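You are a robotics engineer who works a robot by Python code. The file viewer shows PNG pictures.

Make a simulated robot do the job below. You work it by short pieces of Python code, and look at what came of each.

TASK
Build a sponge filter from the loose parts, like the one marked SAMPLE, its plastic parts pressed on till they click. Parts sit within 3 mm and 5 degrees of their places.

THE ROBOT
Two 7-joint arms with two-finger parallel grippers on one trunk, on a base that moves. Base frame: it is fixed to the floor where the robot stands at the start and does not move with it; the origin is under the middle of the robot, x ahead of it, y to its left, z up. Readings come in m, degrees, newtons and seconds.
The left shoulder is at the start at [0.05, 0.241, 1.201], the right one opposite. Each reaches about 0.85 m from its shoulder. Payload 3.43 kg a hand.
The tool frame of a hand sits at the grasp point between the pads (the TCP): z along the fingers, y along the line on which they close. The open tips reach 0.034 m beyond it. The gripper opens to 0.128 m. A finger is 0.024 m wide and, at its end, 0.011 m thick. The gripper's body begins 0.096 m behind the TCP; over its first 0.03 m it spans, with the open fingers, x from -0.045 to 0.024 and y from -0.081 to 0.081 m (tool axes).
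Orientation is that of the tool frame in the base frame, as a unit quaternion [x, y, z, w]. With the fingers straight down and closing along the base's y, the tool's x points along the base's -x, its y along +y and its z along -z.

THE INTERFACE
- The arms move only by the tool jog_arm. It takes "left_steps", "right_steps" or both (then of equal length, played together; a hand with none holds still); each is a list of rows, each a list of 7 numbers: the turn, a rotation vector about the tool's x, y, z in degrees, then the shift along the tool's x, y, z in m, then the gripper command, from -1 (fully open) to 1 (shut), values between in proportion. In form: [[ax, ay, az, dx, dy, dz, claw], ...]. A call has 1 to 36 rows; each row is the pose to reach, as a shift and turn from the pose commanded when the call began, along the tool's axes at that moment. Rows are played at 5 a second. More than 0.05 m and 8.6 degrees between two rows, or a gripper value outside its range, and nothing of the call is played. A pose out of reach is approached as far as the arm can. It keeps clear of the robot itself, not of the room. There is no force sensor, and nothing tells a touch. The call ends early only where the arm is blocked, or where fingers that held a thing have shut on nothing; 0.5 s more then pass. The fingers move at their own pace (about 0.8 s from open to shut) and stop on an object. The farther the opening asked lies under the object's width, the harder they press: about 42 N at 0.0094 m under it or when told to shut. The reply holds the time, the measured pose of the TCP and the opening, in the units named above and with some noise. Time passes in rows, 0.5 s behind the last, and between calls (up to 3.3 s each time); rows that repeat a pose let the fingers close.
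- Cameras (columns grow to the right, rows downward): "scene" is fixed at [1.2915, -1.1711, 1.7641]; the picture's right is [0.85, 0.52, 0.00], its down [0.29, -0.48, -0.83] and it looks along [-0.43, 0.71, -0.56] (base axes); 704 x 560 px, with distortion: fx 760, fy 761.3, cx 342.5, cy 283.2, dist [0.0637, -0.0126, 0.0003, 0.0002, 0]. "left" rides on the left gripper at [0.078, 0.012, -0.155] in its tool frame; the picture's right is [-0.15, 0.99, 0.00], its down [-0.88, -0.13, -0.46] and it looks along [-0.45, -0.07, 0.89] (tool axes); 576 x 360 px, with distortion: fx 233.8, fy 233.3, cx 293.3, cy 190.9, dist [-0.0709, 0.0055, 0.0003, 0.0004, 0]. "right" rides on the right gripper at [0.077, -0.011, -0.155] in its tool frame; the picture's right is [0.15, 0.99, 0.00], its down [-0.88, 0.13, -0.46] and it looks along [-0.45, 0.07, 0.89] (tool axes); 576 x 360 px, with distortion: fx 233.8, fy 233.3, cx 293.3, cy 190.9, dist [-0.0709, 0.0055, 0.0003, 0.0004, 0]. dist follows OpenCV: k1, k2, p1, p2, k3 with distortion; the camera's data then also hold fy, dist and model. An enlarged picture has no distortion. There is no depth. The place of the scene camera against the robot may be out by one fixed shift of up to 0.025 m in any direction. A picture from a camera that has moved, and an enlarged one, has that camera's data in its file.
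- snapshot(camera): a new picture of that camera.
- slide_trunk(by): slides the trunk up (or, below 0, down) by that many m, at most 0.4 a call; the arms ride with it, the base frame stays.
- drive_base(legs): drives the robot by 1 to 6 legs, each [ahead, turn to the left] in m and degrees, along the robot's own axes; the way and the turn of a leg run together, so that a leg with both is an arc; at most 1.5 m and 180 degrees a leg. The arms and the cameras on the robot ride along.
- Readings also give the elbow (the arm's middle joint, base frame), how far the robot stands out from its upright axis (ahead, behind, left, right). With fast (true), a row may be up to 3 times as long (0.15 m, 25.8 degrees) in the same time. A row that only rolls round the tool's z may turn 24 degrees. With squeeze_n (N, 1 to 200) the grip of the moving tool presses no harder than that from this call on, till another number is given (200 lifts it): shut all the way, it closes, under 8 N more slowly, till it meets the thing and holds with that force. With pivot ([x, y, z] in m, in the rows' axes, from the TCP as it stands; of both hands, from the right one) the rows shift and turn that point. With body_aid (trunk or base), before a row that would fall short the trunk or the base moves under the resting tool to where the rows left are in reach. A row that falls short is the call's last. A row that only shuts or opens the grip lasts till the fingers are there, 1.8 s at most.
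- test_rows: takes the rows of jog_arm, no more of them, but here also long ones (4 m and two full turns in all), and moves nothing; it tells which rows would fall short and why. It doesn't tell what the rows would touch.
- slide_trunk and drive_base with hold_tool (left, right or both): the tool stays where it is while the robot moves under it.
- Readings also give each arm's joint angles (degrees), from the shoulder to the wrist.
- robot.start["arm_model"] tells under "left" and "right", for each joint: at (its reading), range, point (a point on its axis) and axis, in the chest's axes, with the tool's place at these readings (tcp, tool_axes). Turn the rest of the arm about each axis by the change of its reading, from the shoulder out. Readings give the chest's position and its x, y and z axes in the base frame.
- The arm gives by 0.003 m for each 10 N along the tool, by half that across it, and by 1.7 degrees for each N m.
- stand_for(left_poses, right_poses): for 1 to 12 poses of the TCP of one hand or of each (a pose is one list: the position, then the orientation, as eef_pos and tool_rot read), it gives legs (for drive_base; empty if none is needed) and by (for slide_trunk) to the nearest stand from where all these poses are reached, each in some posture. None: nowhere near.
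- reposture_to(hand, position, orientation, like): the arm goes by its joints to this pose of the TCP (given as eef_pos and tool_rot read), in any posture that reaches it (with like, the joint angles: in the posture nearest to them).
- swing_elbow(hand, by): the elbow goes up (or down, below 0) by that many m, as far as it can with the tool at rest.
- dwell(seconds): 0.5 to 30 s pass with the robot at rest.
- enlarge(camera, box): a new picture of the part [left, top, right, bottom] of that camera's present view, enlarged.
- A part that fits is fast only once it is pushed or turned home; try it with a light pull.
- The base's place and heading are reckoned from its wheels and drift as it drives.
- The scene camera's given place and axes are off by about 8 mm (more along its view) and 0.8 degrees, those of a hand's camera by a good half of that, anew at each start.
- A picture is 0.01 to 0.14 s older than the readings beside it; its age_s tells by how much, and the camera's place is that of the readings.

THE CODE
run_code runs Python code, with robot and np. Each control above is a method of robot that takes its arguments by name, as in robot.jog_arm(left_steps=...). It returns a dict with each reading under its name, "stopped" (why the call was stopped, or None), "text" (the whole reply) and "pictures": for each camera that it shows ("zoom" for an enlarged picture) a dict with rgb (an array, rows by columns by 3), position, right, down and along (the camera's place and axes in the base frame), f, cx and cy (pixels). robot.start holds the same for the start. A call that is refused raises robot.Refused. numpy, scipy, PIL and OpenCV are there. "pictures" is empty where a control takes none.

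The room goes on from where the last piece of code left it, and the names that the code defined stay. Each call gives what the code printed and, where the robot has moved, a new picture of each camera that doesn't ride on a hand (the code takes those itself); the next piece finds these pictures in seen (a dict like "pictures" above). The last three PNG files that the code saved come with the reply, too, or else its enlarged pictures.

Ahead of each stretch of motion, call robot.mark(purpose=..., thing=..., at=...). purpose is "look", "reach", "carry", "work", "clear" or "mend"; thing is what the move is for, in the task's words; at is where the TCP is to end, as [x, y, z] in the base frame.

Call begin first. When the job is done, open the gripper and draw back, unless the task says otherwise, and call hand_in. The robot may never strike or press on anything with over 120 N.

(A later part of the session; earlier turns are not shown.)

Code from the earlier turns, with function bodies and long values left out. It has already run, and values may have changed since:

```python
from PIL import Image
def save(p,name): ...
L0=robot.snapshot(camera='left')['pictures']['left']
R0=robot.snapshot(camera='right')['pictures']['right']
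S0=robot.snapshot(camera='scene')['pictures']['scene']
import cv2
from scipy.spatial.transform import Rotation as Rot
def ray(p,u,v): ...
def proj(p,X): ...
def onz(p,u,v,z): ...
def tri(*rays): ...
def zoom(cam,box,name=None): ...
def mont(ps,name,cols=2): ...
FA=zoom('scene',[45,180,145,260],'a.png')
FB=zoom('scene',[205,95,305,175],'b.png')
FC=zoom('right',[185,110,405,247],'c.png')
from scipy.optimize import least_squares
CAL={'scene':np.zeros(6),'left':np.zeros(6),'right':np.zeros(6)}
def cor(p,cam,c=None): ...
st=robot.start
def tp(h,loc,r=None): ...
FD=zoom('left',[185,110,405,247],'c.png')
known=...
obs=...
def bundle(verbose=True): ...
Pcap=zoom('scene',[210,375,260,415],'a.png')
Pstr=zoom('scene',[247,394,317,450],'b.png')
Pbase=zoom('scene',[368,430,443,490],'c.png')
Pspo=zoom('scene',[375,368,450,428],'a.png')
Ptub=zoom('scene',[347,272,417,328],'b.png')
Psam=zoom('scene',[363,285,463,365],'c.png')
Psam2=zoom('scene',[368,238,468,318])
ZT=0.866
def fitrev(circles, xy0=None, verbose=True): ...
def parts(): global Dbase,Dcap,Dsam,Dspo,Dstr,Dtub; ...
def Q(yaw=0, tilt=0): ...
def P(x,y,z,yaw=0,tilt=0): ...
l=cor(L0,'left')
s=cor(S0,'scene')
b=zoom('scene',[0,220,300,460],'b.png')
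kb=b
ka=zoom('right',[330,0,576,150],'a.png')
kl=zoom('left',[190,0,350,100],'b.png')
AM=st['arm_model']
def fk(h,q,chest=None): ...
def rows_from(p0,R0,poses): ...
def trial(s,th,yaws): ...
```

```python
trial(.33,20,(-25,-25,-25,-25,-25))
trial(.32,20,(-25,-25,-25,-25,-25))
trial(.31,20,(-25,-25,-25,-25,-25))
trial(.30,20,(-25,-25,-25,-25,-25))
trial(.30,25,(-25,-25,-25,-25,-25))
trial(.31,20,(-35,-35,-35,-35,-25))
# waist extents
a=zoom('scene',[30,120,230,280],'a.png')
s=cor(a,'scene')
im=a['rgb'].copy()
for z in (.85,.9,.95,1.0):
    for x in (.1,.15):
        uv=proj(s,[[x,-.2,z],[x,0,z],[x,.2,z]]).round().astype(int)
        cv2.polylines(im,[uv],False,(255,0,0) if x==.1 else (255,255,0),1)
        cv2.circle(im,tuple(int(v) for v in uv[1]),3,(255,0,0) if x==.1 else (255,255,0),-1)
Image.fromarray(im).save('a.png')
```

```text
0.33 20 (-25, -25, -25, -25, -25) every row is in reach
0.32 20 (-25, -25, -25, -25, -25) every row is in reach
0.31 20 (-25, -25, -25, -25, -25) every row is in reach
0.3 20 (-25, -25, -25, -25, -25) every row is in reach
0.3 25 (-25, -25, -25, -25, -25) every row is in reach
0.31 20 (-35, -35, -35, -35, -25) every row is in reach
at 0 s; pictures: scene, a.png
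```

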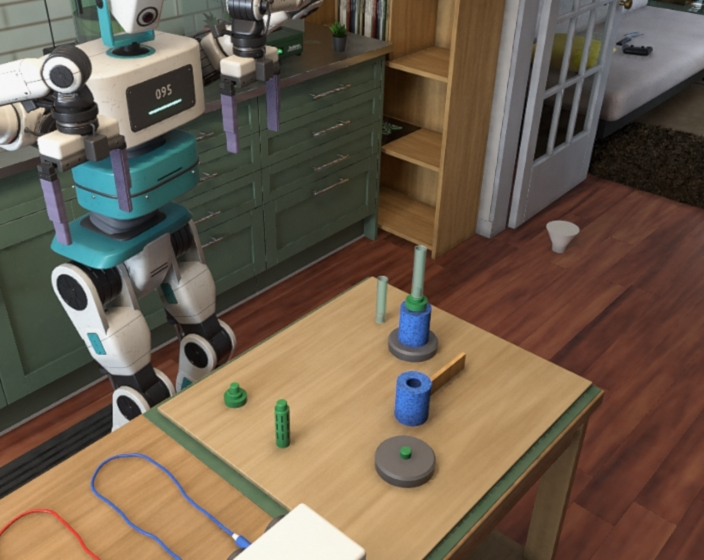

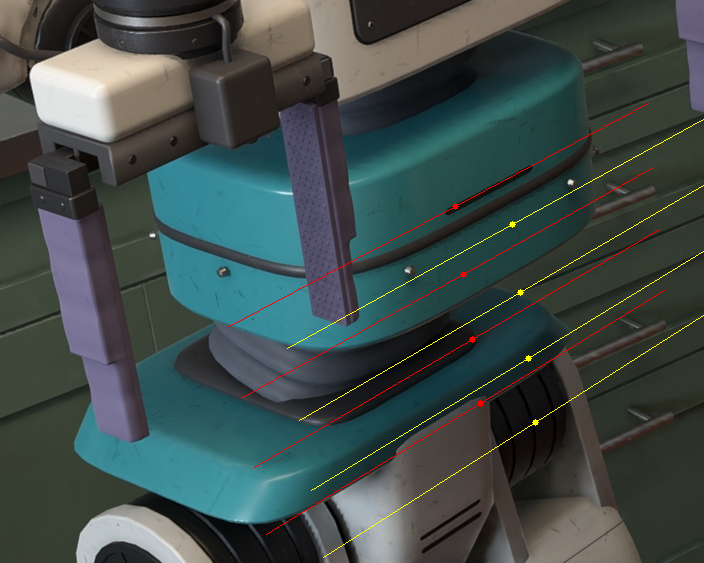

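```python
robot.mark(purpose='reach',thing='loose parts of the sponge filter',at=[0.76,-0.194,1.159])
r1=robot.drive_base(legs=[[0.325,20]]);print(r1['text'])
R1=robot.snapshot(camera='right')['pictures']['right'];save(R1,'r.png')
L1=robot.snapshot(camera='left')['pictures']['left'];save(L1,'l.png')
```

```text
time_s: 2.3
left_eef_pos: [0.6629, 0.1984, 1.189]
left_tool_rot: [-0.178, 0.984, 0.0, 0.0]
left_width: 0.1278
left_joint angles: [125.3, 14.8, -90.7, 91.7, 124.5, -96.9, 78.9]
left_elbow: [0.4963, 0.4405, 1.3766]
right_eef_pos: [0.7637, -0.1914, 1.1601]
right_tool_rot: [-0.177, 0.984, -0.001, 0.0]
right_width: 0.1283
right_joint angles: [-5.4, 110.3, 30.9, 112.8, -60.9, 103.6, -147.1]
right_elbow: [0.5774, -0.4107, 1.318]
trunk travel left (down, up): [-0.372, 0.029]
robot x, y, heading: [0.3215, 0.0559, 20.6]
stands out: [0.417, 0.28, 0.355, 0.599]
chest position: [0.319, 0.056, 1.2011]
chest axes: [[0.9374, 0.3483, 0.001], [-0.3483, 0.9374, -0.0002], [-0.001, -0.0001, 1.0]]
at 2 s; pictures: scene, r.png, l.png
```

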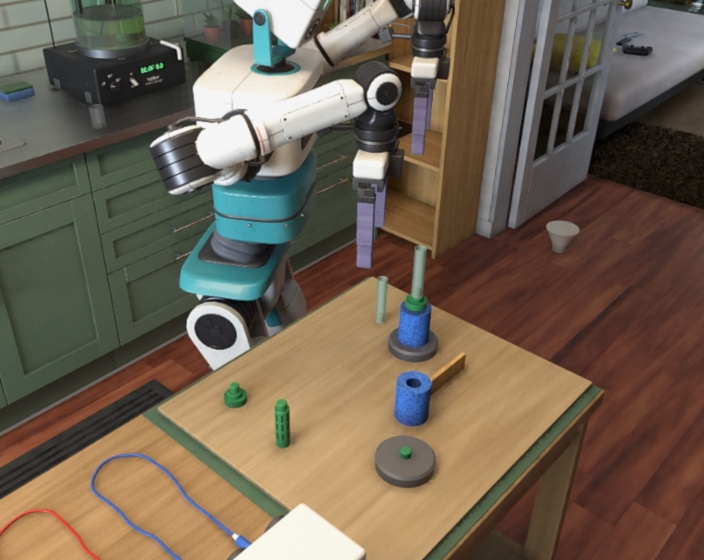

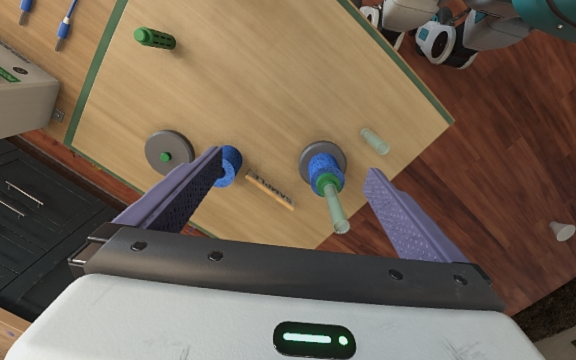

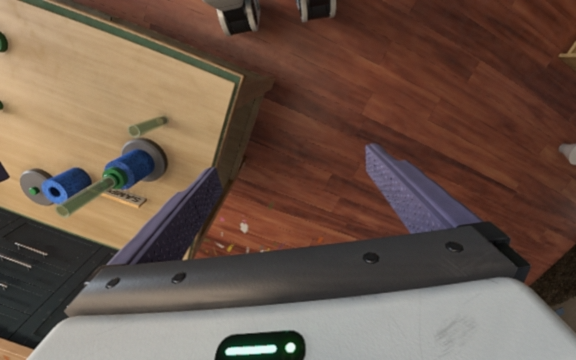

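```python
def zat(cam,u,v,w,name=None):
    h=w*(0.8 if cam=='scene' else 0.625)
    W,H=(704,560) if cam=='scene' else (576,360)
    l=min(max(u-w/2,0),W-w);t=min(max(v-h/2,0),H-h)
    return zoom(cam,[int(round(l)),int(round(t)),int(round(l+w)),int(round(t+h))],name)
A1=zat('right',155,38,80);A2=zat('right',170,153,90);A3=zat('right',375,141,80);A4=zat('right',328,188,160);A5=zat('right',440,125,80);A6=zat('right',270,190,90)
mont([A1,A2,A3,A4,A5,A6],'a.png')
B1=zat('left',148,127,80);B2=zat('left',52,192,90);B3=zat('left',235,85,80);B4=zat('left',115,175,140)
mont([B1,B2,B3,B4],'b.png')
C1=zat('scene',375,240,90);C2=zat('scene',420,135,90)
mont([C1,C2,Psam2],'c.png')
```

```text
at 2 s; pictures: a.png, b.png, c.png
```

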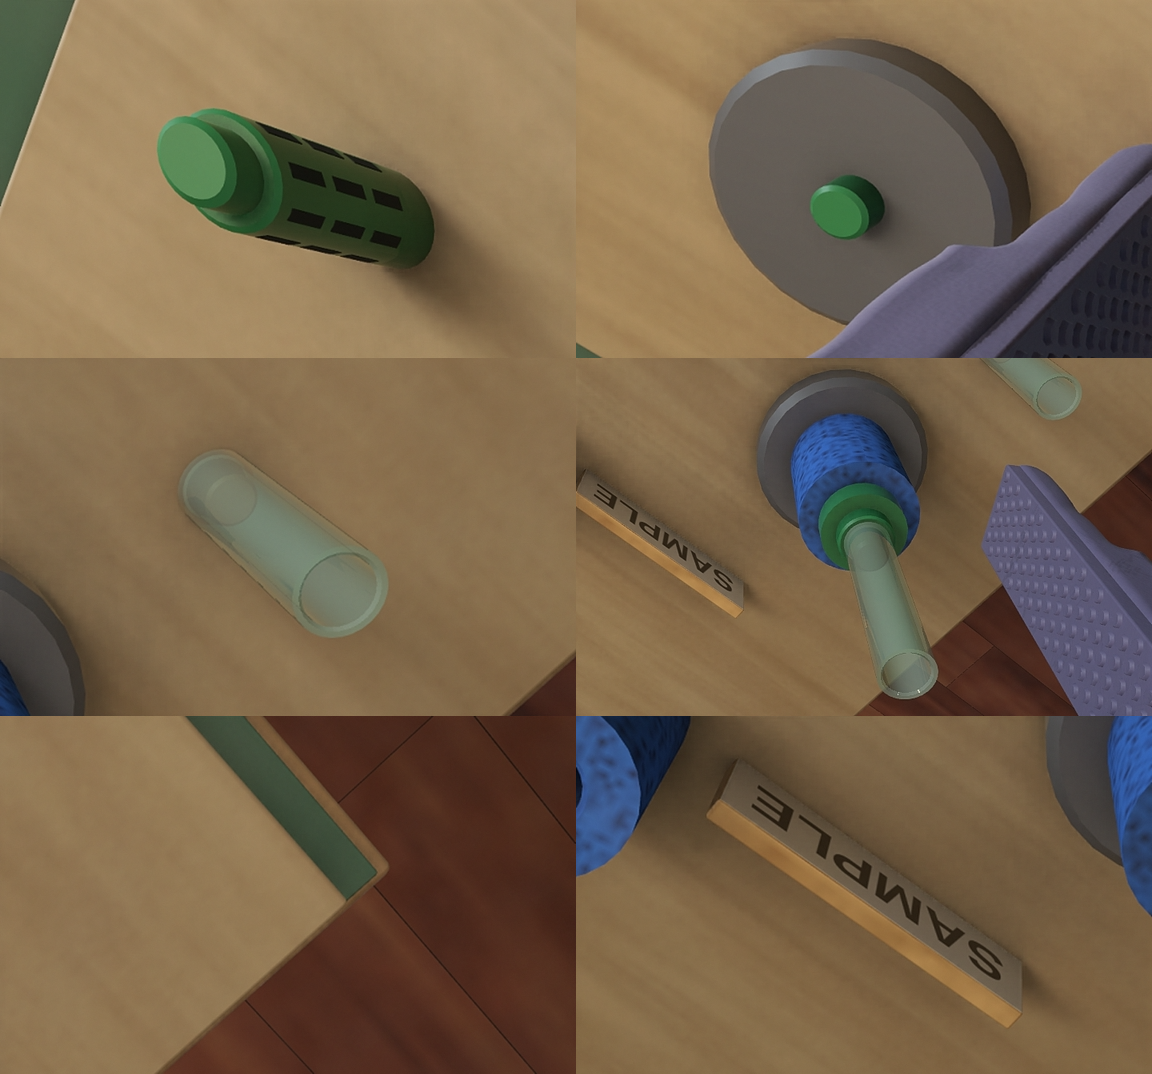

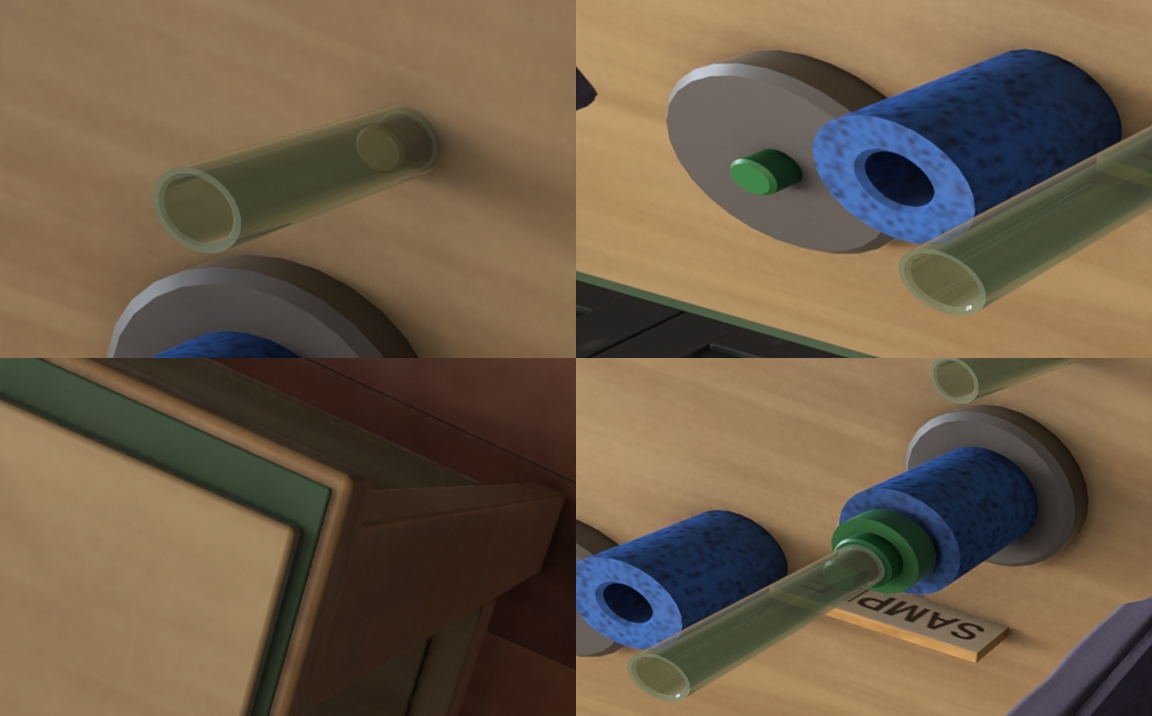

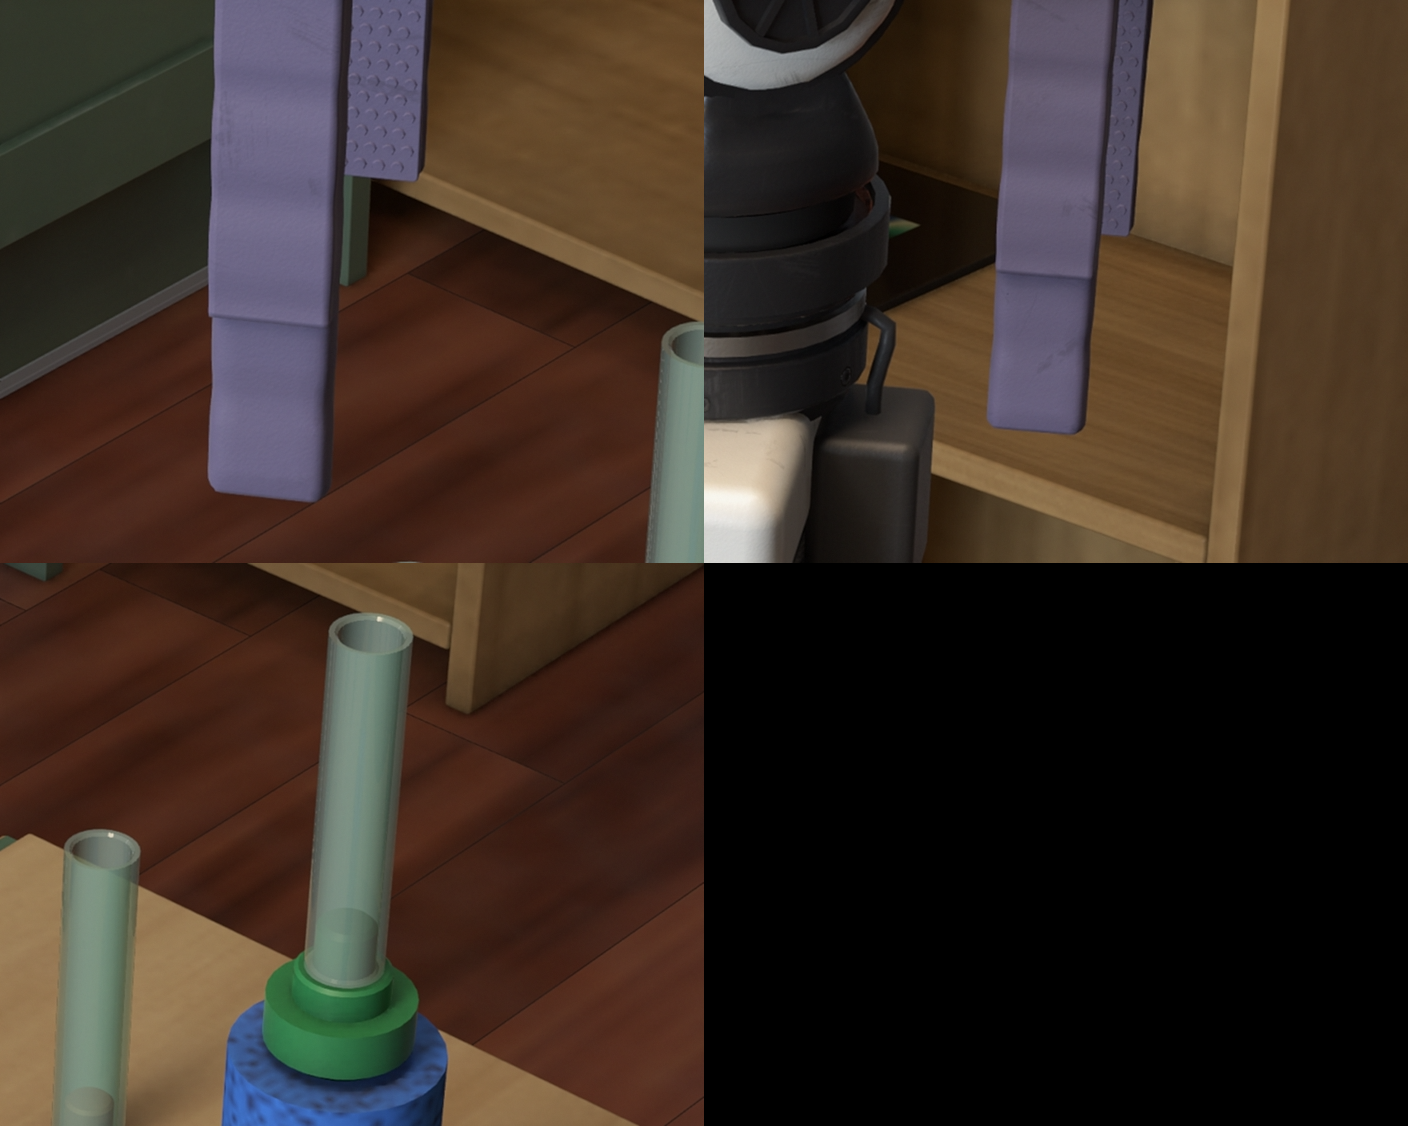

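```python
known0=list(known);obs0=dict(obs)
# entries carry an epoch key; epochs ending in '0' are from before the drive
KN=[(c,p,X,uv,('r0' if p is FA else 'l0') if c=='scene' else None) for c,p,X,uv in known0]
KN+=[('scene',C1,tp('right',[-.012,.064,.034],r1),(418,181),'r1'),('scene',C2,tp('left',[-.012,.064,.034],r1),(426,236),'l1')]
OB={n:[(c,p,uv,None if c=='scene' else c[0]+'0') for c,p,uv in v] for n,v in obs0.items()}
OB['c2']+=[('right',A5,(347,183),'r1'),('left',B3,(294,170),'l1')]
OB['str']=[('scene',Pstr,(348.5,81),None),('right',A1,(192,162),'r1')]
OB['peg']=[('scene',Pbase,(355.5,187.5),None),('right',A2,(261,211),'r1'),('left',B2,(174,176),'l1')]
OB['spo']=[('scene',Pspo,(365.5,133),None),('left',B2,(317,178),'l1')]
OB['tub']=[('scene',Ptub,(356.5,67.5),None),('right',A3,(340,233),'r1'),('left',B1,(197,209),'l1')]
OB['sam']=[('scene',Psam2,(371,71),None),('right',A4,(333,316),'r1'),('left',B2,(366,280),'l1')]
HGT={'c1':0,'c2':0,'str':.0904,'peg':.0326,'spo':.0738,'tub':.1023,'sam':.2227,'cap':.0366}
def bundle(show=True):
    global PT,ZT,EP
    names=list(OB);eps=sorted({e for *_,e in KN if e}|{o[3] for v in OB.values() for o in v if o[3]})
    n0=22+6*len(eps)
    x0=np.r_[CAL['scene'],CAL['left'],CAL['right'],0,0,0,ZT,np.zeros(6*len(eps)),np.concatenate([tri(*[ray(cor(p,c),*uv) for c,p,uv,e in OB[n]])[0] for n in names])]
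    def res(x):
        C={'scene':x[:6],'left':x[6:12],'right':x[12:18]}
        E={e:x[22+6*i:28+6*i] for i,e in enumerate(eps)}
        D=Rot.from_rotvec([0,0,x[20]]);dt=np.r_[x[18:20],0]
        r=[x[:3]/.016,x[3:6]/np.radians(.6),x[6:9]/.003,x[9:12]/np.radians(.35),x[12:15]/.003,x[15:18]/np.radians(.35),x[18:20]/.008,x[20:21]/.015]
        for e in eps: r+=[E[e][:3]/.0007,E[e][3:]/np.radians(.08)]
        def one(q,X,uv,s):
            d=np.linalg.norm(X-q['position']);return (proj(q,X)[0]-uv)/q['f']*d/s
        for c,p,X,uv,e in KN:
            if e: X=X+E[e][:3]
            if e in('r0','l0'): X=D.apply(X)+dt
            r.append(one(cor(p,c,C[c]),X,uv,.0006))
        for i,n in enumerate(names):
            X=x[n0+3*i:n0+3+3*i]
            if n in HGT: r.append([(X[2]-x[21]-HGT[n])/.0006])
            for c,p,uv,e in OB[n]:
                q=cor(p,c,C[c]+(E[e] if e else 0))
                r.append(one(q,D.inv().apply(X-dt) if e in('r0','l0') else X,uv,.001 if n in('c1','c2','m1') else .0003))
        return np.concatenate(r)
    s=least_squares(res,x0,x_scale=.001);x=s.x
    CAL['scene'],CAL['left'],CAL['right']=x[:6].copy(),x[6:12].copy(),x[12:18].copy();ZT=float(x[21])
    sd=np.sqrt(np.diag(np.linalg.inv(s.jac.T@s.jac)))
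    PT={n:x[n0+3*i:n0+3+3*i] for i,n in enumerate(names)};EP={e:x[22+6*i:28+6*i] for i,e in enumerate(eps)}
    for c in CAL: print(c,(CAL[c][:3]*1000).round(1),np.degrees(CAL[c][3:]).round(2))
    print('drift',x[18:21].round(4),'ZT',round(ZT,4))
    for i,n in enumerate(names): print(n,PT[n].round(4),sd[n0+3*i:n0+3+3*i].round(4))
    if show: print(s.fun.round(1))
bundle();parts()
```

```text
scene [-2.4 -3.3  0. ] [ 1.02  0.57 -0.4 ]
left [4.6 3.6 2.7] [ 0.38 -0.48  0.03]
right [-1.5  0.9 -1.8] [ 0.12 -0.05  0.31]
drift [-0.0006 -0.0017 -0.0007] ZT 0.8673
c1 [ 0.5144 -0.4826  0.8674] [0.002  0.0017 0.0009]
m1 [ 0.4968 -0.5021  0.8582] [0.0021 0.0017 0.0012]
c2 [0.624  0.0795 0.8676] [0.0009 0.001  0.0009]
str [ 0.7487 -0.4407  0.9575] [0.0009 0.0011 0.0008]
peg [ 0.9386 -0.3785  0.9005] [0.0011 0.0011 0.0009]
spo [ 0.896  -0.2706  0.9411] [0.0009 0.001  0.0008]
tub [ 0.7203 -0.0577  0.9698] [0.0006 0.0007 0.0007]
sam [ 0.8138 -0.0991  1.0887] [0.0005 0.0007 0.0006]
[-0.2 -0.2  0.   1.7  0.9 -0.7  1.5  1.2  0.9  1.1 -1.4  0.1 -0.5  0.3
 -0.6  0.3 -0.1  0.9 -0.1 -0.2 -0.  -0.6 -0.9  0.1  0.3  0.2  0.1  0.6
 -0.3 -0.9  0.4 -0.6 -0.2  1.   0.3 -0.6  0.2 -0.1  0.1 -0.1  0.3 -0.5
 -0.1  0.1 -0.  -1.5  0.4 -1.   0.1  1.4 -0.9 -0.1  0.6 -0.3  0.   1.2
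 -0.6 -0.3 -1.3 -0.4  1.7  0.8 -0.5 -0.   0.  -0.9 -0.5 -0.3  1.7 -0.
 -1.1  1.4  0.6 -0.  -0.1 -0.4 -0.2  0.2 -0.2  0.   0.1  0.1  0.2 -0.2
  0.  -0.3  0.3  0.1 -0.2  0.1  0.6  0.2 -0.2  0.6  0.5 -0.4 -0.3  0.3
 -0.4 -0.3  1.4  0.1 -0.1 -0.8  1.  -0.4  0.8  0.7  0.9 -0.2 -0.3  0.1
 -1.3  0.1  0.3  0.8  0.5  0.8  0.1 -0.  -0.1 -0.1 -0.5 -2.2 -0.4 -1.1
 -0.5  0.4  0.   0. ]
{'x': 0.6173, 'y': -0.3984, 'R': 0.0201, 'z_t1': 0.013, 'r_t2': 0.0131, 'z_t2': 0.021, 'r_t3': 0.008, 'z_t3': 0.0344, 'r_top': 0.0065, 'z_top': 0.036} rms mm 0.14
{'x': 0.747, 'y': -0.4394, 'R': 0.0119, 'z_sh': 0.0749, 'r_t3': 0.0085, 'z_t3': 0.087, 'r_top': 0.007, 'z_top': 0.0885} rms mm 0.1
{'x': 0.938, 'y': -0.3774, 'R': 0.0482, 'z_t1': 0.0158, 'r_top': 0.0442, 'z_top': 0.0204, 'rp': 0.009, 'z_pt': 0.0308, 'r_ptop': 0.0075, 'z_ptop': 0.0323} rms mm 0.32
{'x': 0.8955, 'y': -0.2687, 'R': 0.0291, 'z_top': 0.0723, 'r_hole': 0.0144, 'r_hole2': 0.0125, 'z_hole2': 0.0704} rms mm 0.26
{'x': 0.7187, 'y': -0.0552, 'R': 0.0104, 'z_top': 0.1007, 'r_hole': 0.0081, 'z_hole': 0.0998, 'r_peg': 0.0068, 'z_peg': 0.0154} rms mm 0.19
{'x': 0.812, 'y': -0.0974, 'R': 0.0477, 'z_t1': 0.0157, 'rs': 0.0292, 'z_sb': 0.0205, 'z_st': 0.0925, 'rc': 0.0203, 'z_cb': 0.0971, 'z_ct': 0.1105, 'r_c2': 0.0129, 'z_c2': 0.1176, 'r_tt': 0.0107, 'z_tt': 0.2195} rms mm 0.8
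at 2 s; pictures: none, as the robot has not moved
```

```python
import io,contextlib
def refit(n=3):
    for i in range(n):
        with contextlib.redirect_stdout(io.StringIO()):
            parts()
            HGT.update(str=Dstr['z_top']-ZT,peg=Dbase['z_ptop']-ZT,spo=Dspo['z_top']-ZT,tub=Dtub['z_top']-ZT,sam=Dsam['z_tt']-ZT,cap=Dcap['z_top']-ZT)
            if i<n-1: bundle(False)
    bundle(False);print({k:round(float(v),4) for k,v in HGT.items()})
refit()
CMD={'p':np.array(r1['right_eef_pos']),'R':Q(20.4),'w':0.128}
LOG=[]
def G(w): return float(np.clip(1-w/0.064,-1,1))
def play(poses,**kw):
    rows=rows_from(CMD['p'],CMD['R'],[(p,R,G(w)) for p,R,w in poses])
    r=robot.jog_arm(right_steps=rows,**kw)
    CMD['p'],CMD['R'],CMD['w']=np.array(poses[-1][0],float),poses[-1][1],poses[-1][2]
    e=np.array(r['right_eef_pos'])-CMD['p'];er=np.degrees((Rot.from_quat(r['right_tool_rot'])*CMD['R'].inv()).as_rotvec())
    LOG.append((CMD['p'].copy(),e,r))
    print('t',r['time_s'],'cmd',CMD['p'].round(4),'read-cmd mm',(e*1000).round(1),'rot',er.round(2),'w',r['right_width'],'stopped',r['stopped'],'q',r['right_joint angles'],'chest',r['chest position'])
    if r['stopped']: print(r['text'])
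    return r
def path(wps,R=None,w=None,step=.04,blend=.04,wspan=(0,1),rspan=(0,1),nmin=2):
    pts=[CMD['p']]+[np.array(p,float) for p in wps]
    dense=[pts[0]]
    for i in range(1,len(pts)-1):
        a,b,c=pts[i-1:i+2];la,lc=np.linalg.norm(a-b),np.linalg.norm(c-b)
        A=b+(a-b)/la*min(blend,la*.5);C=b+(c-b)/lc*min(blend,lc*.5)
        dense+=[(1-t)**2*A+2*t*(1-t)*b+t*t*C for t in np.linspace(0,1,15)]
    dense=np.array(dense+[pts[-1]]);s=np.r_[0,np.cumsum(np.linalg.norm(np.diff(dense,axis=0),axis=1))]
    R=CMD['R'] if R is None else R;w=CMD['w'] if w is None else w
    rv=(CMD['R'].inv()*R).as_rotvec()
    n=max(nmin,int(np.ceil(1.3*s[-1]/step)),int(np.ceil(1.3*np.degrees(np.linalg.norm(rv))/8/(rspan[1]-rspan[0]))))
    t=np.arange(1,n+1)/n;u=.45*t+.55*(3*t*t-2*t**3)
    f=lambda x,sp:np.clip((x-sp[0])/(sp[1]-sp[0]),0,1)
    return [(np.array([np.interp(k*s[-1],s,dense[:,j]) for j in range(3)]),CMD['R']*Rot.from_rotvec(rv*f(k,rspan)),CMD['w']+(w-CMD['w'])*f(k,wspan)) for k in u]
YAW=-25
tgt=[*PT['str'][:2],PT['str'][2]+.034+.02]
robot.mark(purpose='reach',thing='green strainer core',at=[float(v) for v in tgt])
r2=play(path([[tgt[0],tgt[1]+.01,tgt[2]+.05],tgt],Q(YAW),.056))
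R2=robot.snapshot(camera='right')['pictures']['right'];save(R2,'r.png')
def zon(cam,X,w,name=None):
    p=robot.snapshot(camera=cam)['pictures'][cam];u,v=proj(cor(p,cam),X)[0];return zat(cam,u,v,w,name)
D1=zon('right',PT['str'],120,'a.png');D2=zon('scene',PT['str']+[0,0,.01],90,'b.png')
print(proj(cor(D1,'right'),PT['str']))
```

```text
scene [-3.1 -1.6  9.3] [ 1.14  0.64 -0.47]
left [4.9 3.2 3.2] [ 0.27 -0.56 -0.  ]
right [-1.7  0.2 -2. ] [-0.08  0.02  0.32]
drift [ 0.0018 -0.0025  0.0031] ZT 0.871
c1 [ 0.518  -0.4806  0.871 ] [0.002  0.0017 0.0009]
m1 [ 0.5007 -0.5001  0.8615] [0.002  0.0017 0.0012]
c2 [0.6247 0.0792 0.8709] [0.0009 0.001  0.0009]
str [ 0.749  -0.4386  0.9587] [0.0009 0.0011 0.0008]
peg [ 0.9378 -0.3766  0.9027] [0.0011 0.0011 0.0009]
spo [ 0.8954 -0.2694  0.9428] [0.0009 0.001  0.0008]
tub [ 0.7204 -0.0572  0.971 ] [0.0006 0.0007 0.0007]
sam [ 0.8136 -0.0987  1.089 ] [0.0005 0.0007 0.0006]
{'c1': 0.0, 'c2': 0.0, 'str': 0.0877, 'peg': 0.0321, 'spo': 0.0716, 'tub': 0.0998, 'sam': 0.2176, 'cap': 0.0357}
t 5.3 cmd [ 0.749  -0.4386  1.0127] read-cmd mm [ 0.5  0.2 -1.4] rot [-0.05 -0.22  0.18] w 0.0555 stopped None q [50.8, 120.0, -61.9, 102.0, -73.3, 79.4, -149.6] chest [0.3203, 0.056, 1.2019]
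[[285.48100908 181.20255805]]
at 5 s; pictures: scene, r.png, a.png, b.png
```

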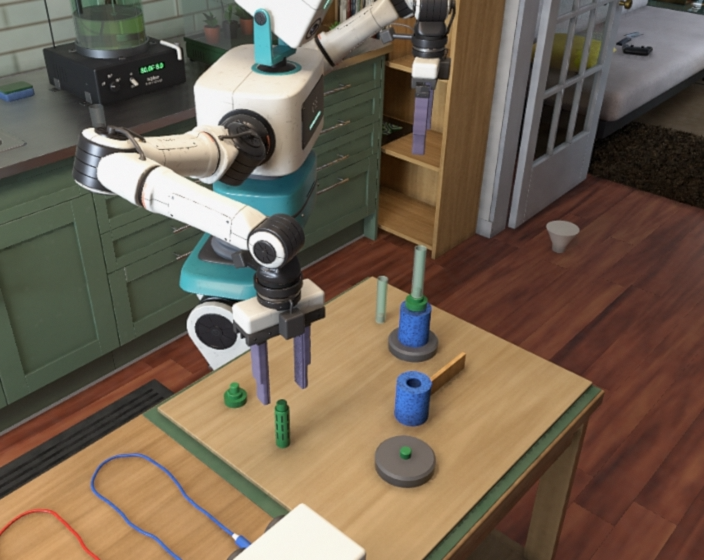

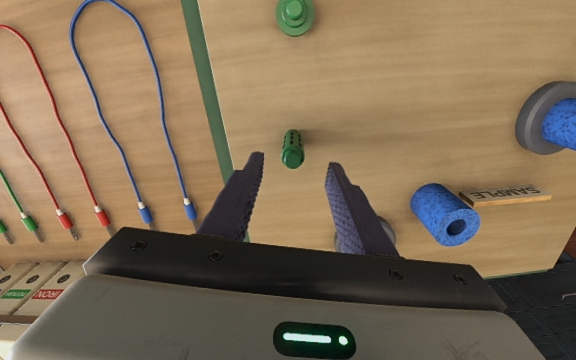

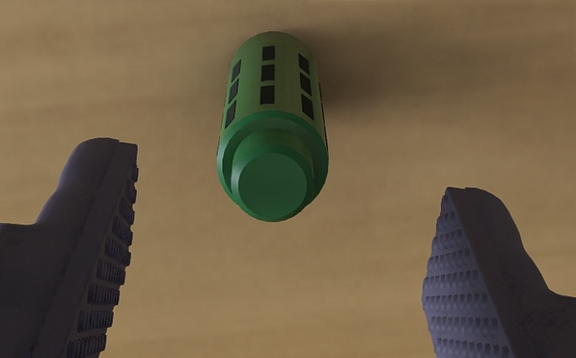

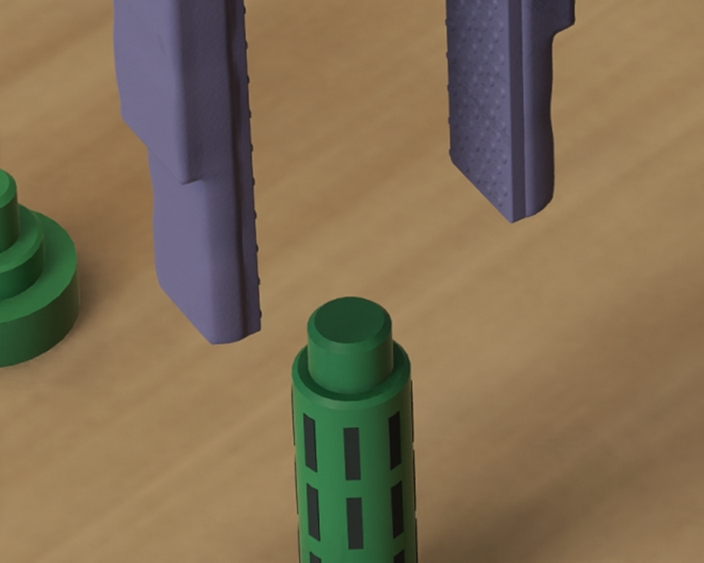

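```python
D3=zat('right',295,20,80);D4=zat('right',447,214,120);D5=zat('right',292,149,70);D6=zat('right',298,175,110)
mont([D3,D4,D5,D6],'a.png')
```

```text
at 5 s; pictures: a.png
```

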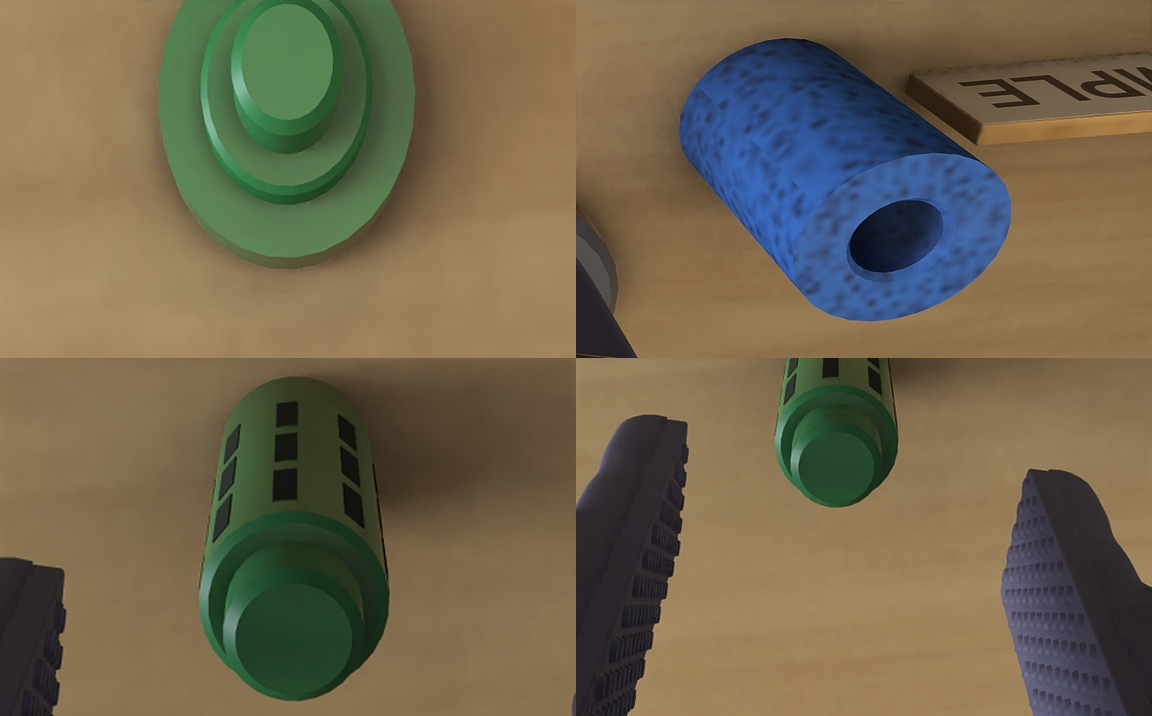

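```python
PAR={};PRI={}
def addp(k,v,sd=None):
    PAR[k]=np.atleast_1d(np.array(v,float)).copy()
    if sd is not None: PRI[k]=(PAR[k].copy(),np.array(sd,float))
d2r=np.radians
addp('scene',np.zeros(6),[.014]*3+[d2r(.7)]*3)
for c in('left','right'): addp(c,np.zeros(6),[.003]*3+[d2r(.35)]*3)
for c in CAL: PAR[c]=CAL[c].copy()
addp('drift',np.zeros(3),[.008,.008,.015]);addp('ZT',.868);addp('fing',[.012,0,.034],[.0005,.0007,.0005])
READ={}
def epoch(e,h,r):
    READ[e]=(np.array(r[h+'_eef_pos']),Rot.from_quat(r[h+'_tool_rot']),r[h+'_width']);addp(e,np.zeros(6),[.0007]*3+[d2r(.1)]*3)
epoch('r0','right',st);epoch('l0','left',st);epoch('r1','right',r1);epoch('l1','left',r1);epoch('r2','right',r2)
def emap(P,e):
    p=READ[e][0];R=Rot.from_rotvec(P[e][3:]).as_matrix();t=p+P[e][:3]-R@p
    if e in('r0','l0'):
        D=Rot.from_rotvec([0,0,P['drift'][2]]).as_matrix();R=D@R;t=D@t+np.r_[P['drift'][:2],0]
    return R,t
def cam(c,p,e=None,P=None):
    P=P or PAR;q=cor(p,c,P[c])
    if e and c!='scene':
        R,t=emap(P,e);q['position']=R@q['position']+t
        for k in('right','down','along'): q[k]=R@q[k]
    return q
# finger corners: cam,pic,epoch,sx,sy,uv
FI=[('scene',FA,'r0',1,1,(520,206)),('scene',FA,'r0',-1,1,(588,230)),('scene',FA,'r0',-1,-1,(194,447)),('scene',FB,'l0',1,1,(442,238)),('scene',FB,'l0',-1,1,(507,255)),('scene',FB,'l0',-1,-1,(244,399)),
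('right',FC,'r0',1,1,(479,152)),('right',FC,'r0',-1,1,(460,209)),('right',FC,'r0',1,-1,(101,99)),('right',FC,'r0',-1,-1,(102,165)),
('left',FD,'l0',1,1,(470,95)),('left',FD,'l0',-1,1,(470,160)),('left',FD,'l0',1,-1,(85,152)),('left',FD,'l0',-1,-1,(103,212)),
('scene',C1,'r1',-1,1,(418,181)),('scene',C2,'l1',-1,1,(426,236)),
('scene',D2,'r2',1,1,(450,160)),('scene',D2,'r2',-1,1,(512,223)),('scene',D2,'r2',-1,-1,(261,331)),
('right',D6,'r2',1,-1,(111,63)),('right',D6,'r2',1,1,(452,111))]
FP={n:OB[n] for n in('c1','c2','m1')}
for n in FP: addp(n,PT[n])
# axis points: obj,height key,cam,pic,epoch,uv
AX=[(n if n!='peg' else 'base','top',c,p,e,uv) for n in('str','peg','tub','sam') for c,p,uv,e in OB[n]]
AX+=[('spo','top','left',B2,'l1',(317,178)),('cap','top','scene',Pcap,None,(343,135.5))]
# circles: obj,rkey,hkey,cam,pic,epoch,pts
CI=[('cap','R',None,'scene',Pcap,None,[(198,385),(230,432),(280,458),(345,468),(420,456),(485,420),(521,365)]),
('cap','R','t1','scene',Pcap,None,[(191,290),(225,355),(280,383),(335,388),(420,372),(490,328),(518,265),(490,207),(220,228)]),
('cap','r2','t2','scene',Pcap,None,[(244,243),(270,283),(335,300),(410,282),(457,225)]),
('cap','rt','top','scene',Pcap,None,[(289,140),(342,101),(397,131),(340,170)]),
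('cap','rt','top','right',D3,'r2',[(241,63),(287,4),(333,62),(286,120)]),
('cap','R','t1','right',D3,'r2',[(159,105),(415,100),(288,257)]),
('str','R',None,'scene',Pstr,None,[(291,500),(315,531),(360,544),(410,530),(437,492)]),
('str','R','sh','scene',Pstr,None,[(275,150),(300,187),(345,198),(400,183),(427,143)]),
('str','rt','top','scene',Pstr,None,[(304,83),(348,51),(393,79),(348,111)]),
('str','rt','top','right',D5,'r2',[(235,280),(294,226),(352,280),(294,334)]),
('str','R','sh','right',D5,'r2',[(198,240),(293,153),(389,240)]),
('str','R',None,'right',D5,'r2',[(298,18),(255,32),(341,32)]),
('base','R',None,'scene',Pbase,None,[(72,372),(125,456),(240,522),(372,543),(500,517),(592,455),(629,370)]),
('base','R','t1','scene',Pbase,None,[(65,255),(92,350),(190,436),(310,470),(378,474),(505,448),(597,385),(636,295)]),
('base','r2','t2','scene',Pbase,None,[(86,235),(135,345),(255,421),(372,438),(490,413),(580,352),(615,260),(330,52)]),
('base','rp','t2','scene',Pbase,None,[(298,238),(320,269),(352,278),(390,267),(406,243)]),
('spo','R',None,'scene',Pspo,None,[(181,440),(210,494),(270,535),(345,548),(425,535),(478,497),(498,460)]),
('spo','R','top','scene',Pspo,None,[(201,130),(230,185),(300,229),(385,242),(470,225),(520,182),(530,145),(490,71),(350,28),(250,53)]),
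('spo','R','top','right',D4,'r2',[(435,208),(358,153),(290,321),(216,268)]),
('spo','R',None,'right',D4,'r2',[(103,125),(212,38)]),
('tub','R',None,'scene',Ptub,None,[(283,488),(300,511),(335,520),(370,512),(388,490)]),
('tub','R','top','scene',Ptub,None,[(302,66),(320,46),(357,39),(395,49),(411,70),(392,91),(356,96),(318,87)]),
('sam','R',None,'scene',Psam,None,[(177,440),(215,500),(285,535),(355,544),(440,528),(500,490),(527,445)])]
for n,D in dict(cap=Dcap,str=Dstr,base=Dbase,spo=Dspo,tub=Dtub,sam=Dsam).items():
    addp(n,[D['x'],D['y']]);addp(n+'.R',D['R']);addp(n+'.top',HGT['peg' if n=='base' else n])
for k,v in {'cap.t1':.013,'cap.t2':.021,'cap.r2':.013,'cap.rt':.0065,'str.sh':.075,'str.rt':.007,'base.t1':.016,'base.t2':.02,'base.r2':.044,'base.rp':.009}.items(): addp(k,v)
def solve(show=False):
    global ZT
    keys=list(PAR);idx=np.cumsum([0]+[len(PAR[k]) for k in keys])
    un=lambda x:{k:x[idx[i]:idx[i+1]] for i,k in enumerate(keys)}
    def one(q,X,uv,s): return (proj(q,X)[0]-uv)/q['f']*np.linalg.norm(X-q['position'])/s
    def res(x,lab=False):
        P=un(x);r=[(k,(P[k]-m)/s) for k,(m,s) in PRI.items()]
        for c,p,e,sx,sy,uv in FI:
            p0,R0,w=READ[e];f=P['fing'];R,t=emap(P,e)
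            r.append(('fi'+c+e,one(cam(c,p,e,P),R@(p0+R0.apply([sx*f[0],sy*(w/2+f[1]),f[2]]))+t,uv,.0004)))
        for n,v in FP.items():
            if n[0]=='c': r.append((n,[(P[n][2]-P['ZT'][0])/.001]))
            for c,p,uv,e in v: r.append((n+c,one(cam(c,p,e,P),P[n],uv,.001)))
        for o,h,c,p,e,uv in AX: r.append((o+h+c,one(cam(c,p,e,P),np.r_[P[o],P['ZT']+P[o+'.'+h]],uv,.00025)))
        for o,rk,h,c,p,e,pts in CI:
            q=cam(c,p,e,P);z=P['ZT'][0]+(P[o+'.'+h][0] if h else 0)
            r.append((o+str(h)+c,[(np.linalg.norm(onz(q,*uv,z)[:2]-P[o])-P[o+'.'+rk][0])/.00035 for uv in pts]))
        return r if lab else np.concatenate([v for k,v in r])
    s=least_squares(res,np.concatenate([PAR[k] for k in keys]),x_scale=.001,max_nfev=8)
    PAR.update(un(s.x));SD=un(np.sqrt(np.diag(np.linalg.inv(s.jac.T@s.jac))))
    for c in CAL: CAL[c]=PAR[c].copy()
    ZT=float(PAR['ZT'][0])
    for k in keys:
        if len(PAR[k])==6: print(k,(PAR[k][:3]*1e3).round(1),np.degrees(PAR[k][3:]).round(2))
        else: print(k,PAR[k].round(4),'+-',(SD[k]*1e3).round(1),end=' | ')
    print('\nrms',np.sqrt(np.mean(s.fun**2)),[(k,np.round(v,1)) for k,v in res(s.x,True) if np.abs(v).max()>1.8])
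solve()
```

```text
scene [-6.7 -4.4  1.1] [ 1.    0.75 -0.56]
left [4.8 2.8 1.1] [ 0.15 -0.54  0.06]
right [-0.4 -0.  -3.6] [-0.1  -0.25  0.3 ]
drift [-0.0002 -0.0045  0.0044] +- [1.1 1.5 2.3] | ZT [0.8708] +- [0.8] | fing [0.0116 0.0009 0.0341] +- [0.1 0.1 0.5] | r0 [ 0.3  0.1 -0.2] [-0.03 -0.01 -0.01]
l0 [-0.3 -0.2  0.2] [-0.    0.02 -0.03]
r1 [ 0.3 -0.3  0.3] [0.1  0.   0.02]
l1 [-0.1  0.1 -0.1] [-0.06  0.   -0.03]
r2 [-0.2  0.2 -0.2] [-0.07  0.07  0.03]
c1 [ 0.5173 -0.4839  0.8705] +- [1.3 1.1 1. ] | c2 [0.6251 0.079  0.8701] +- [0.7 0.8 1. ] | m1 [ 0.4999 -0.5036  0.861 ] +- [1.3 1.1 1.2] | cap [ 0.6199 -0.4005] +- [0.6 0.6] | cap.R [0.02] +- [0.1] | cap.top [0.0358] +- [0.3] | str [ 0.7486 -0.441 ] +- [0.6 0.6] | str.R [0.012] +- [0.1] | str.top [0.0879] +- [0.3] | base [ 0.9388 -0.3789] +- [0.6 0.6] | base.R [0.0481] +- [0.2] | base.top [0.0319] +- [0.3] | spo [ 0.8963 -0.2709] +- [0.5 0.5] | spo.R [0.0289] +- [0.1] | spo.top [0.0723] +- [0.2] | tub [ 0.7205 -0.0579] +- [0.5 0.5] | tub.R [0.0104] +- [0.1] | tub.top [0.1003] +- [0.3] | sam [ 0.8134 -0.0996] +- [0.5 0.5] | sam.R [0.0476] +- [0.2] | sam.top [0.2193] +- [0.4] | cap.t1 [0.0129] +- [0.2] | cap.t2 [0.0208] +- [0.4] | cap.r2 [0.013] +- [0.3] | cap.rt [0.0065] +- [0.1] | str.sh [0.0745] +- [0.3] | str.rt [0.0069] +- [0.1] | base.t1 [0.0157] +- [0.3] | base.t2 [0.0202] +- [0.3] | base.r2 [0.0441] +- [0.2] | base.rp [0.0089] +- [0.2] | 
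rms 0.8725435688376423 [('firightr0', array([0.4, 2.1])), ('firightr0', array([-1.9, -0.7])), ('fiscenel1', array([-2. ,  0.2])), ('firightr2', array([ 2.2, -1.5])), ('firightr2', array([ 0.7, -2.2])), ('spotopleft', array([1.1, 2. ])), ('baset1scene', array([-1.6,  1.9,  2.9, -0.6, -1.3, -1.7, -0.5,  0. ])), ('baset2scene', array([ 0.4,  0.9,  1.5, -0. , -2. , -0.6,  0.3, -0.4])), ('samNonescene', array([-1.6,  2.3,  3.7,  1.2, -4.3, -4.5,  3.2]))]
at 5 s; pictures: none, as the robot has not moved
```

```python
CI=[c for c in CI if c[0]!='sam'];PAR.pop('sam.R')
OFF=np.array([.0003,.0003,-.0012])
def mark(pu,th,at): robot.mark(purpose=pu,thing=th,at=[float(v) for v in at])
tgt=np.r_[PAR['str'],ZT+.066]-OFF
mark('reach','green strainer core',tgt)
ps=path([tgt+[0,0,.058],tgt],step=.025,blend=.008)
r3=play(ps+[(tgt,CMD['R'],0.0)])
E1=zon('right',np.r_[PAR['str'],ZT+.06],110,'a.png');E2=zon('scene',np.r_[PAR['str'],ZT+.045],80,'b.png')
```

```text
t 7.5 cmd [ 0.7483 -0.4413  0.938 ] read-cmd mm [ 2.1  0.9 -0.9] rot [-0.02 -0.11  0.29] w 0.0224 stopped None q [49.0, 116.2, -72.5, 102.0, -76.6, 67.1, -149.0] chest [0.3204, 0.056, 1.2019]
at 7 s; pictures: scene, a.png, b.png
```

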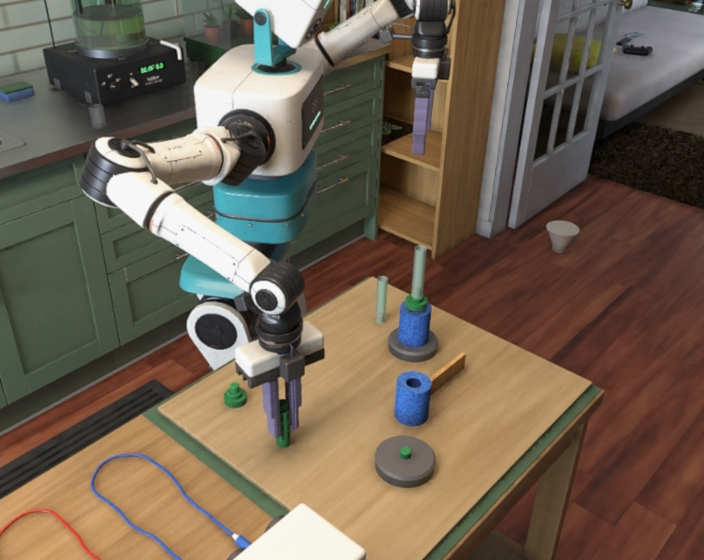

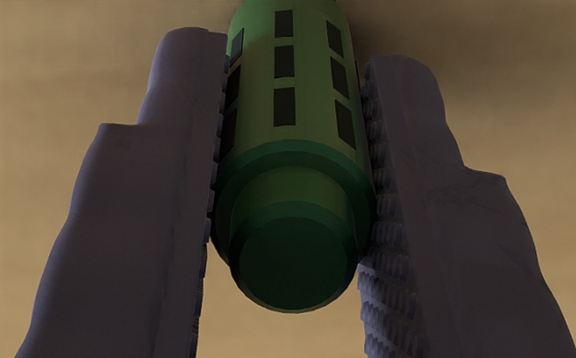

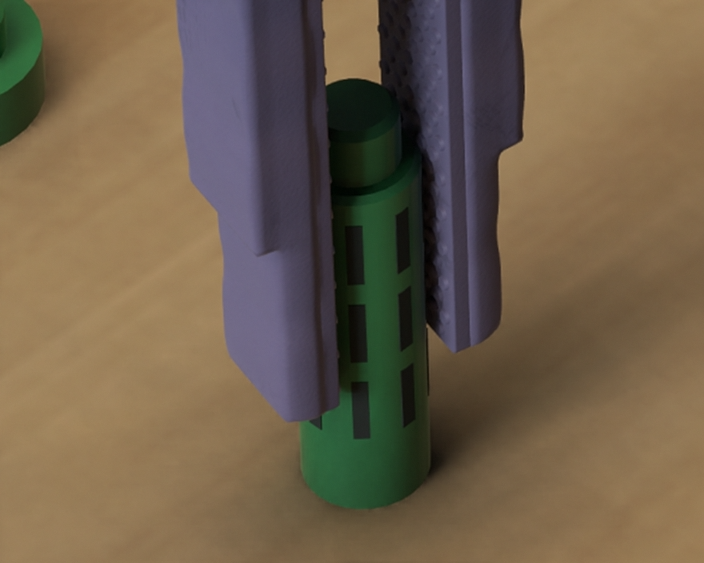

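```python
g=CMD['p'].copy();GZ=g[2]-ZT   # commanded TCP height over the part's bottom
tgt=np.r_[PAR['base']+(g[:2]-PAR['str']),g[2]+.032+.009]
mark('carry','green strainer core',tgt)
r4=play(path([g+[0,0,.07],[*tgt[:2],g[2]+.07],tgt],step=.035,blend=.035))
E3=zon('right',np.r_[PAR['base'],ZT+.06],150,'a.png');E4=zon('scene',np.r_[PAR['base'],ZT+.07],110,'b.png');E5=zon('scene',np.r_[PAR['base'],ZT+.04],50,'c.png')
```

```text
t 10.6 cmd [ 0.9385 -0.3792  0.979 ] read-cmd mm [-0.4 -2.8 -2.3] rot [-0.02 -0.11  0.29] w 0.0224 stopped None q [55.4, 72.2, -37.6, 64.4, -107.7, 102.3, -149.3] chest [0.3203, 0.0559, 1.2014]
at 11 s; pictures: scene, a.png, b.png, c.png
```

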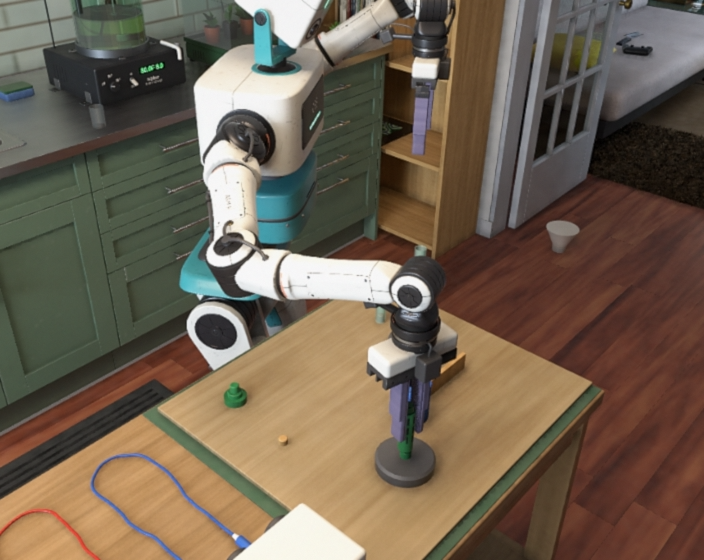

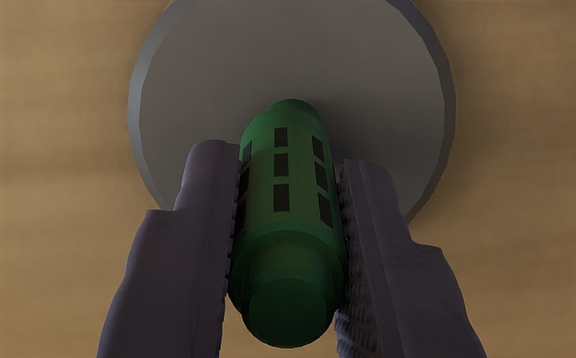

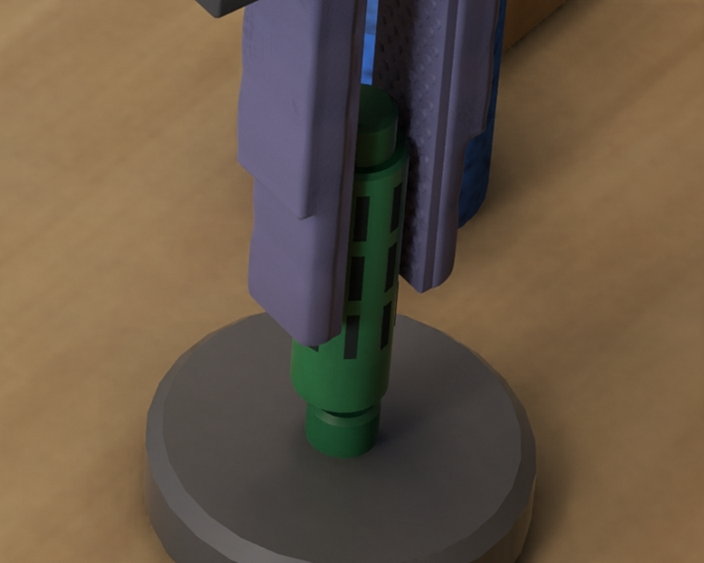

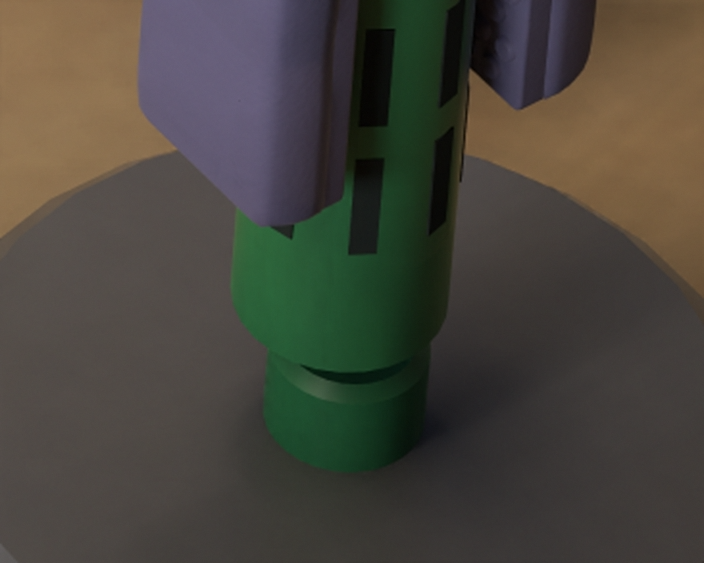

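```python
def boost(p,g=.55): return (255*(p['rgb']/255.)**g).astype(np.uint8)
def big(p,name,k=2,g=.6): Image.fromarray(cv2.resize(boost(p,g),None,fx=k,fy=k,interpolation=cv2.INTER_CUBIC)).save(name)
def circ(c,r,n=90):
    t=np.linspace(0,2*np.pi,n,endpoint=False);return np.c_[c[0]+r*np.cos(t),c[1]+r*np.sin(t),np.full(n,c[2])]
def over(p,q,cs,name,k=2,g=.6):
    im=cv2.resize(boost(p,g),None,fx=k,fy=k,interpolation=cv2.INTER_CUBIC)
    for (c,r),col in zip(cs,[(255,0,0),(255,255,0),(0,255,255),(255,0,255),(255,255,255)]*3):
        for u,v in proj(q,circ(c,r,60)): cv2.circle(im,(int(round((u+.5)*k-.5)),int(round((v+.5)*k-.5))),1,col,-1)
    Image.fromarray(im).save(name)
epoch('r3','right',r3);epoch('r4','right',r4)
E6=zon('right',np.r_[PAR['base'],ZT+.03],56);big(E6,'a.png')
E7=zon('right',np.r_[PAR['base'],ZT+.015],170);big(E7,'b.png')
```

```text
at 11 s; pictures: a.png, b.png
```

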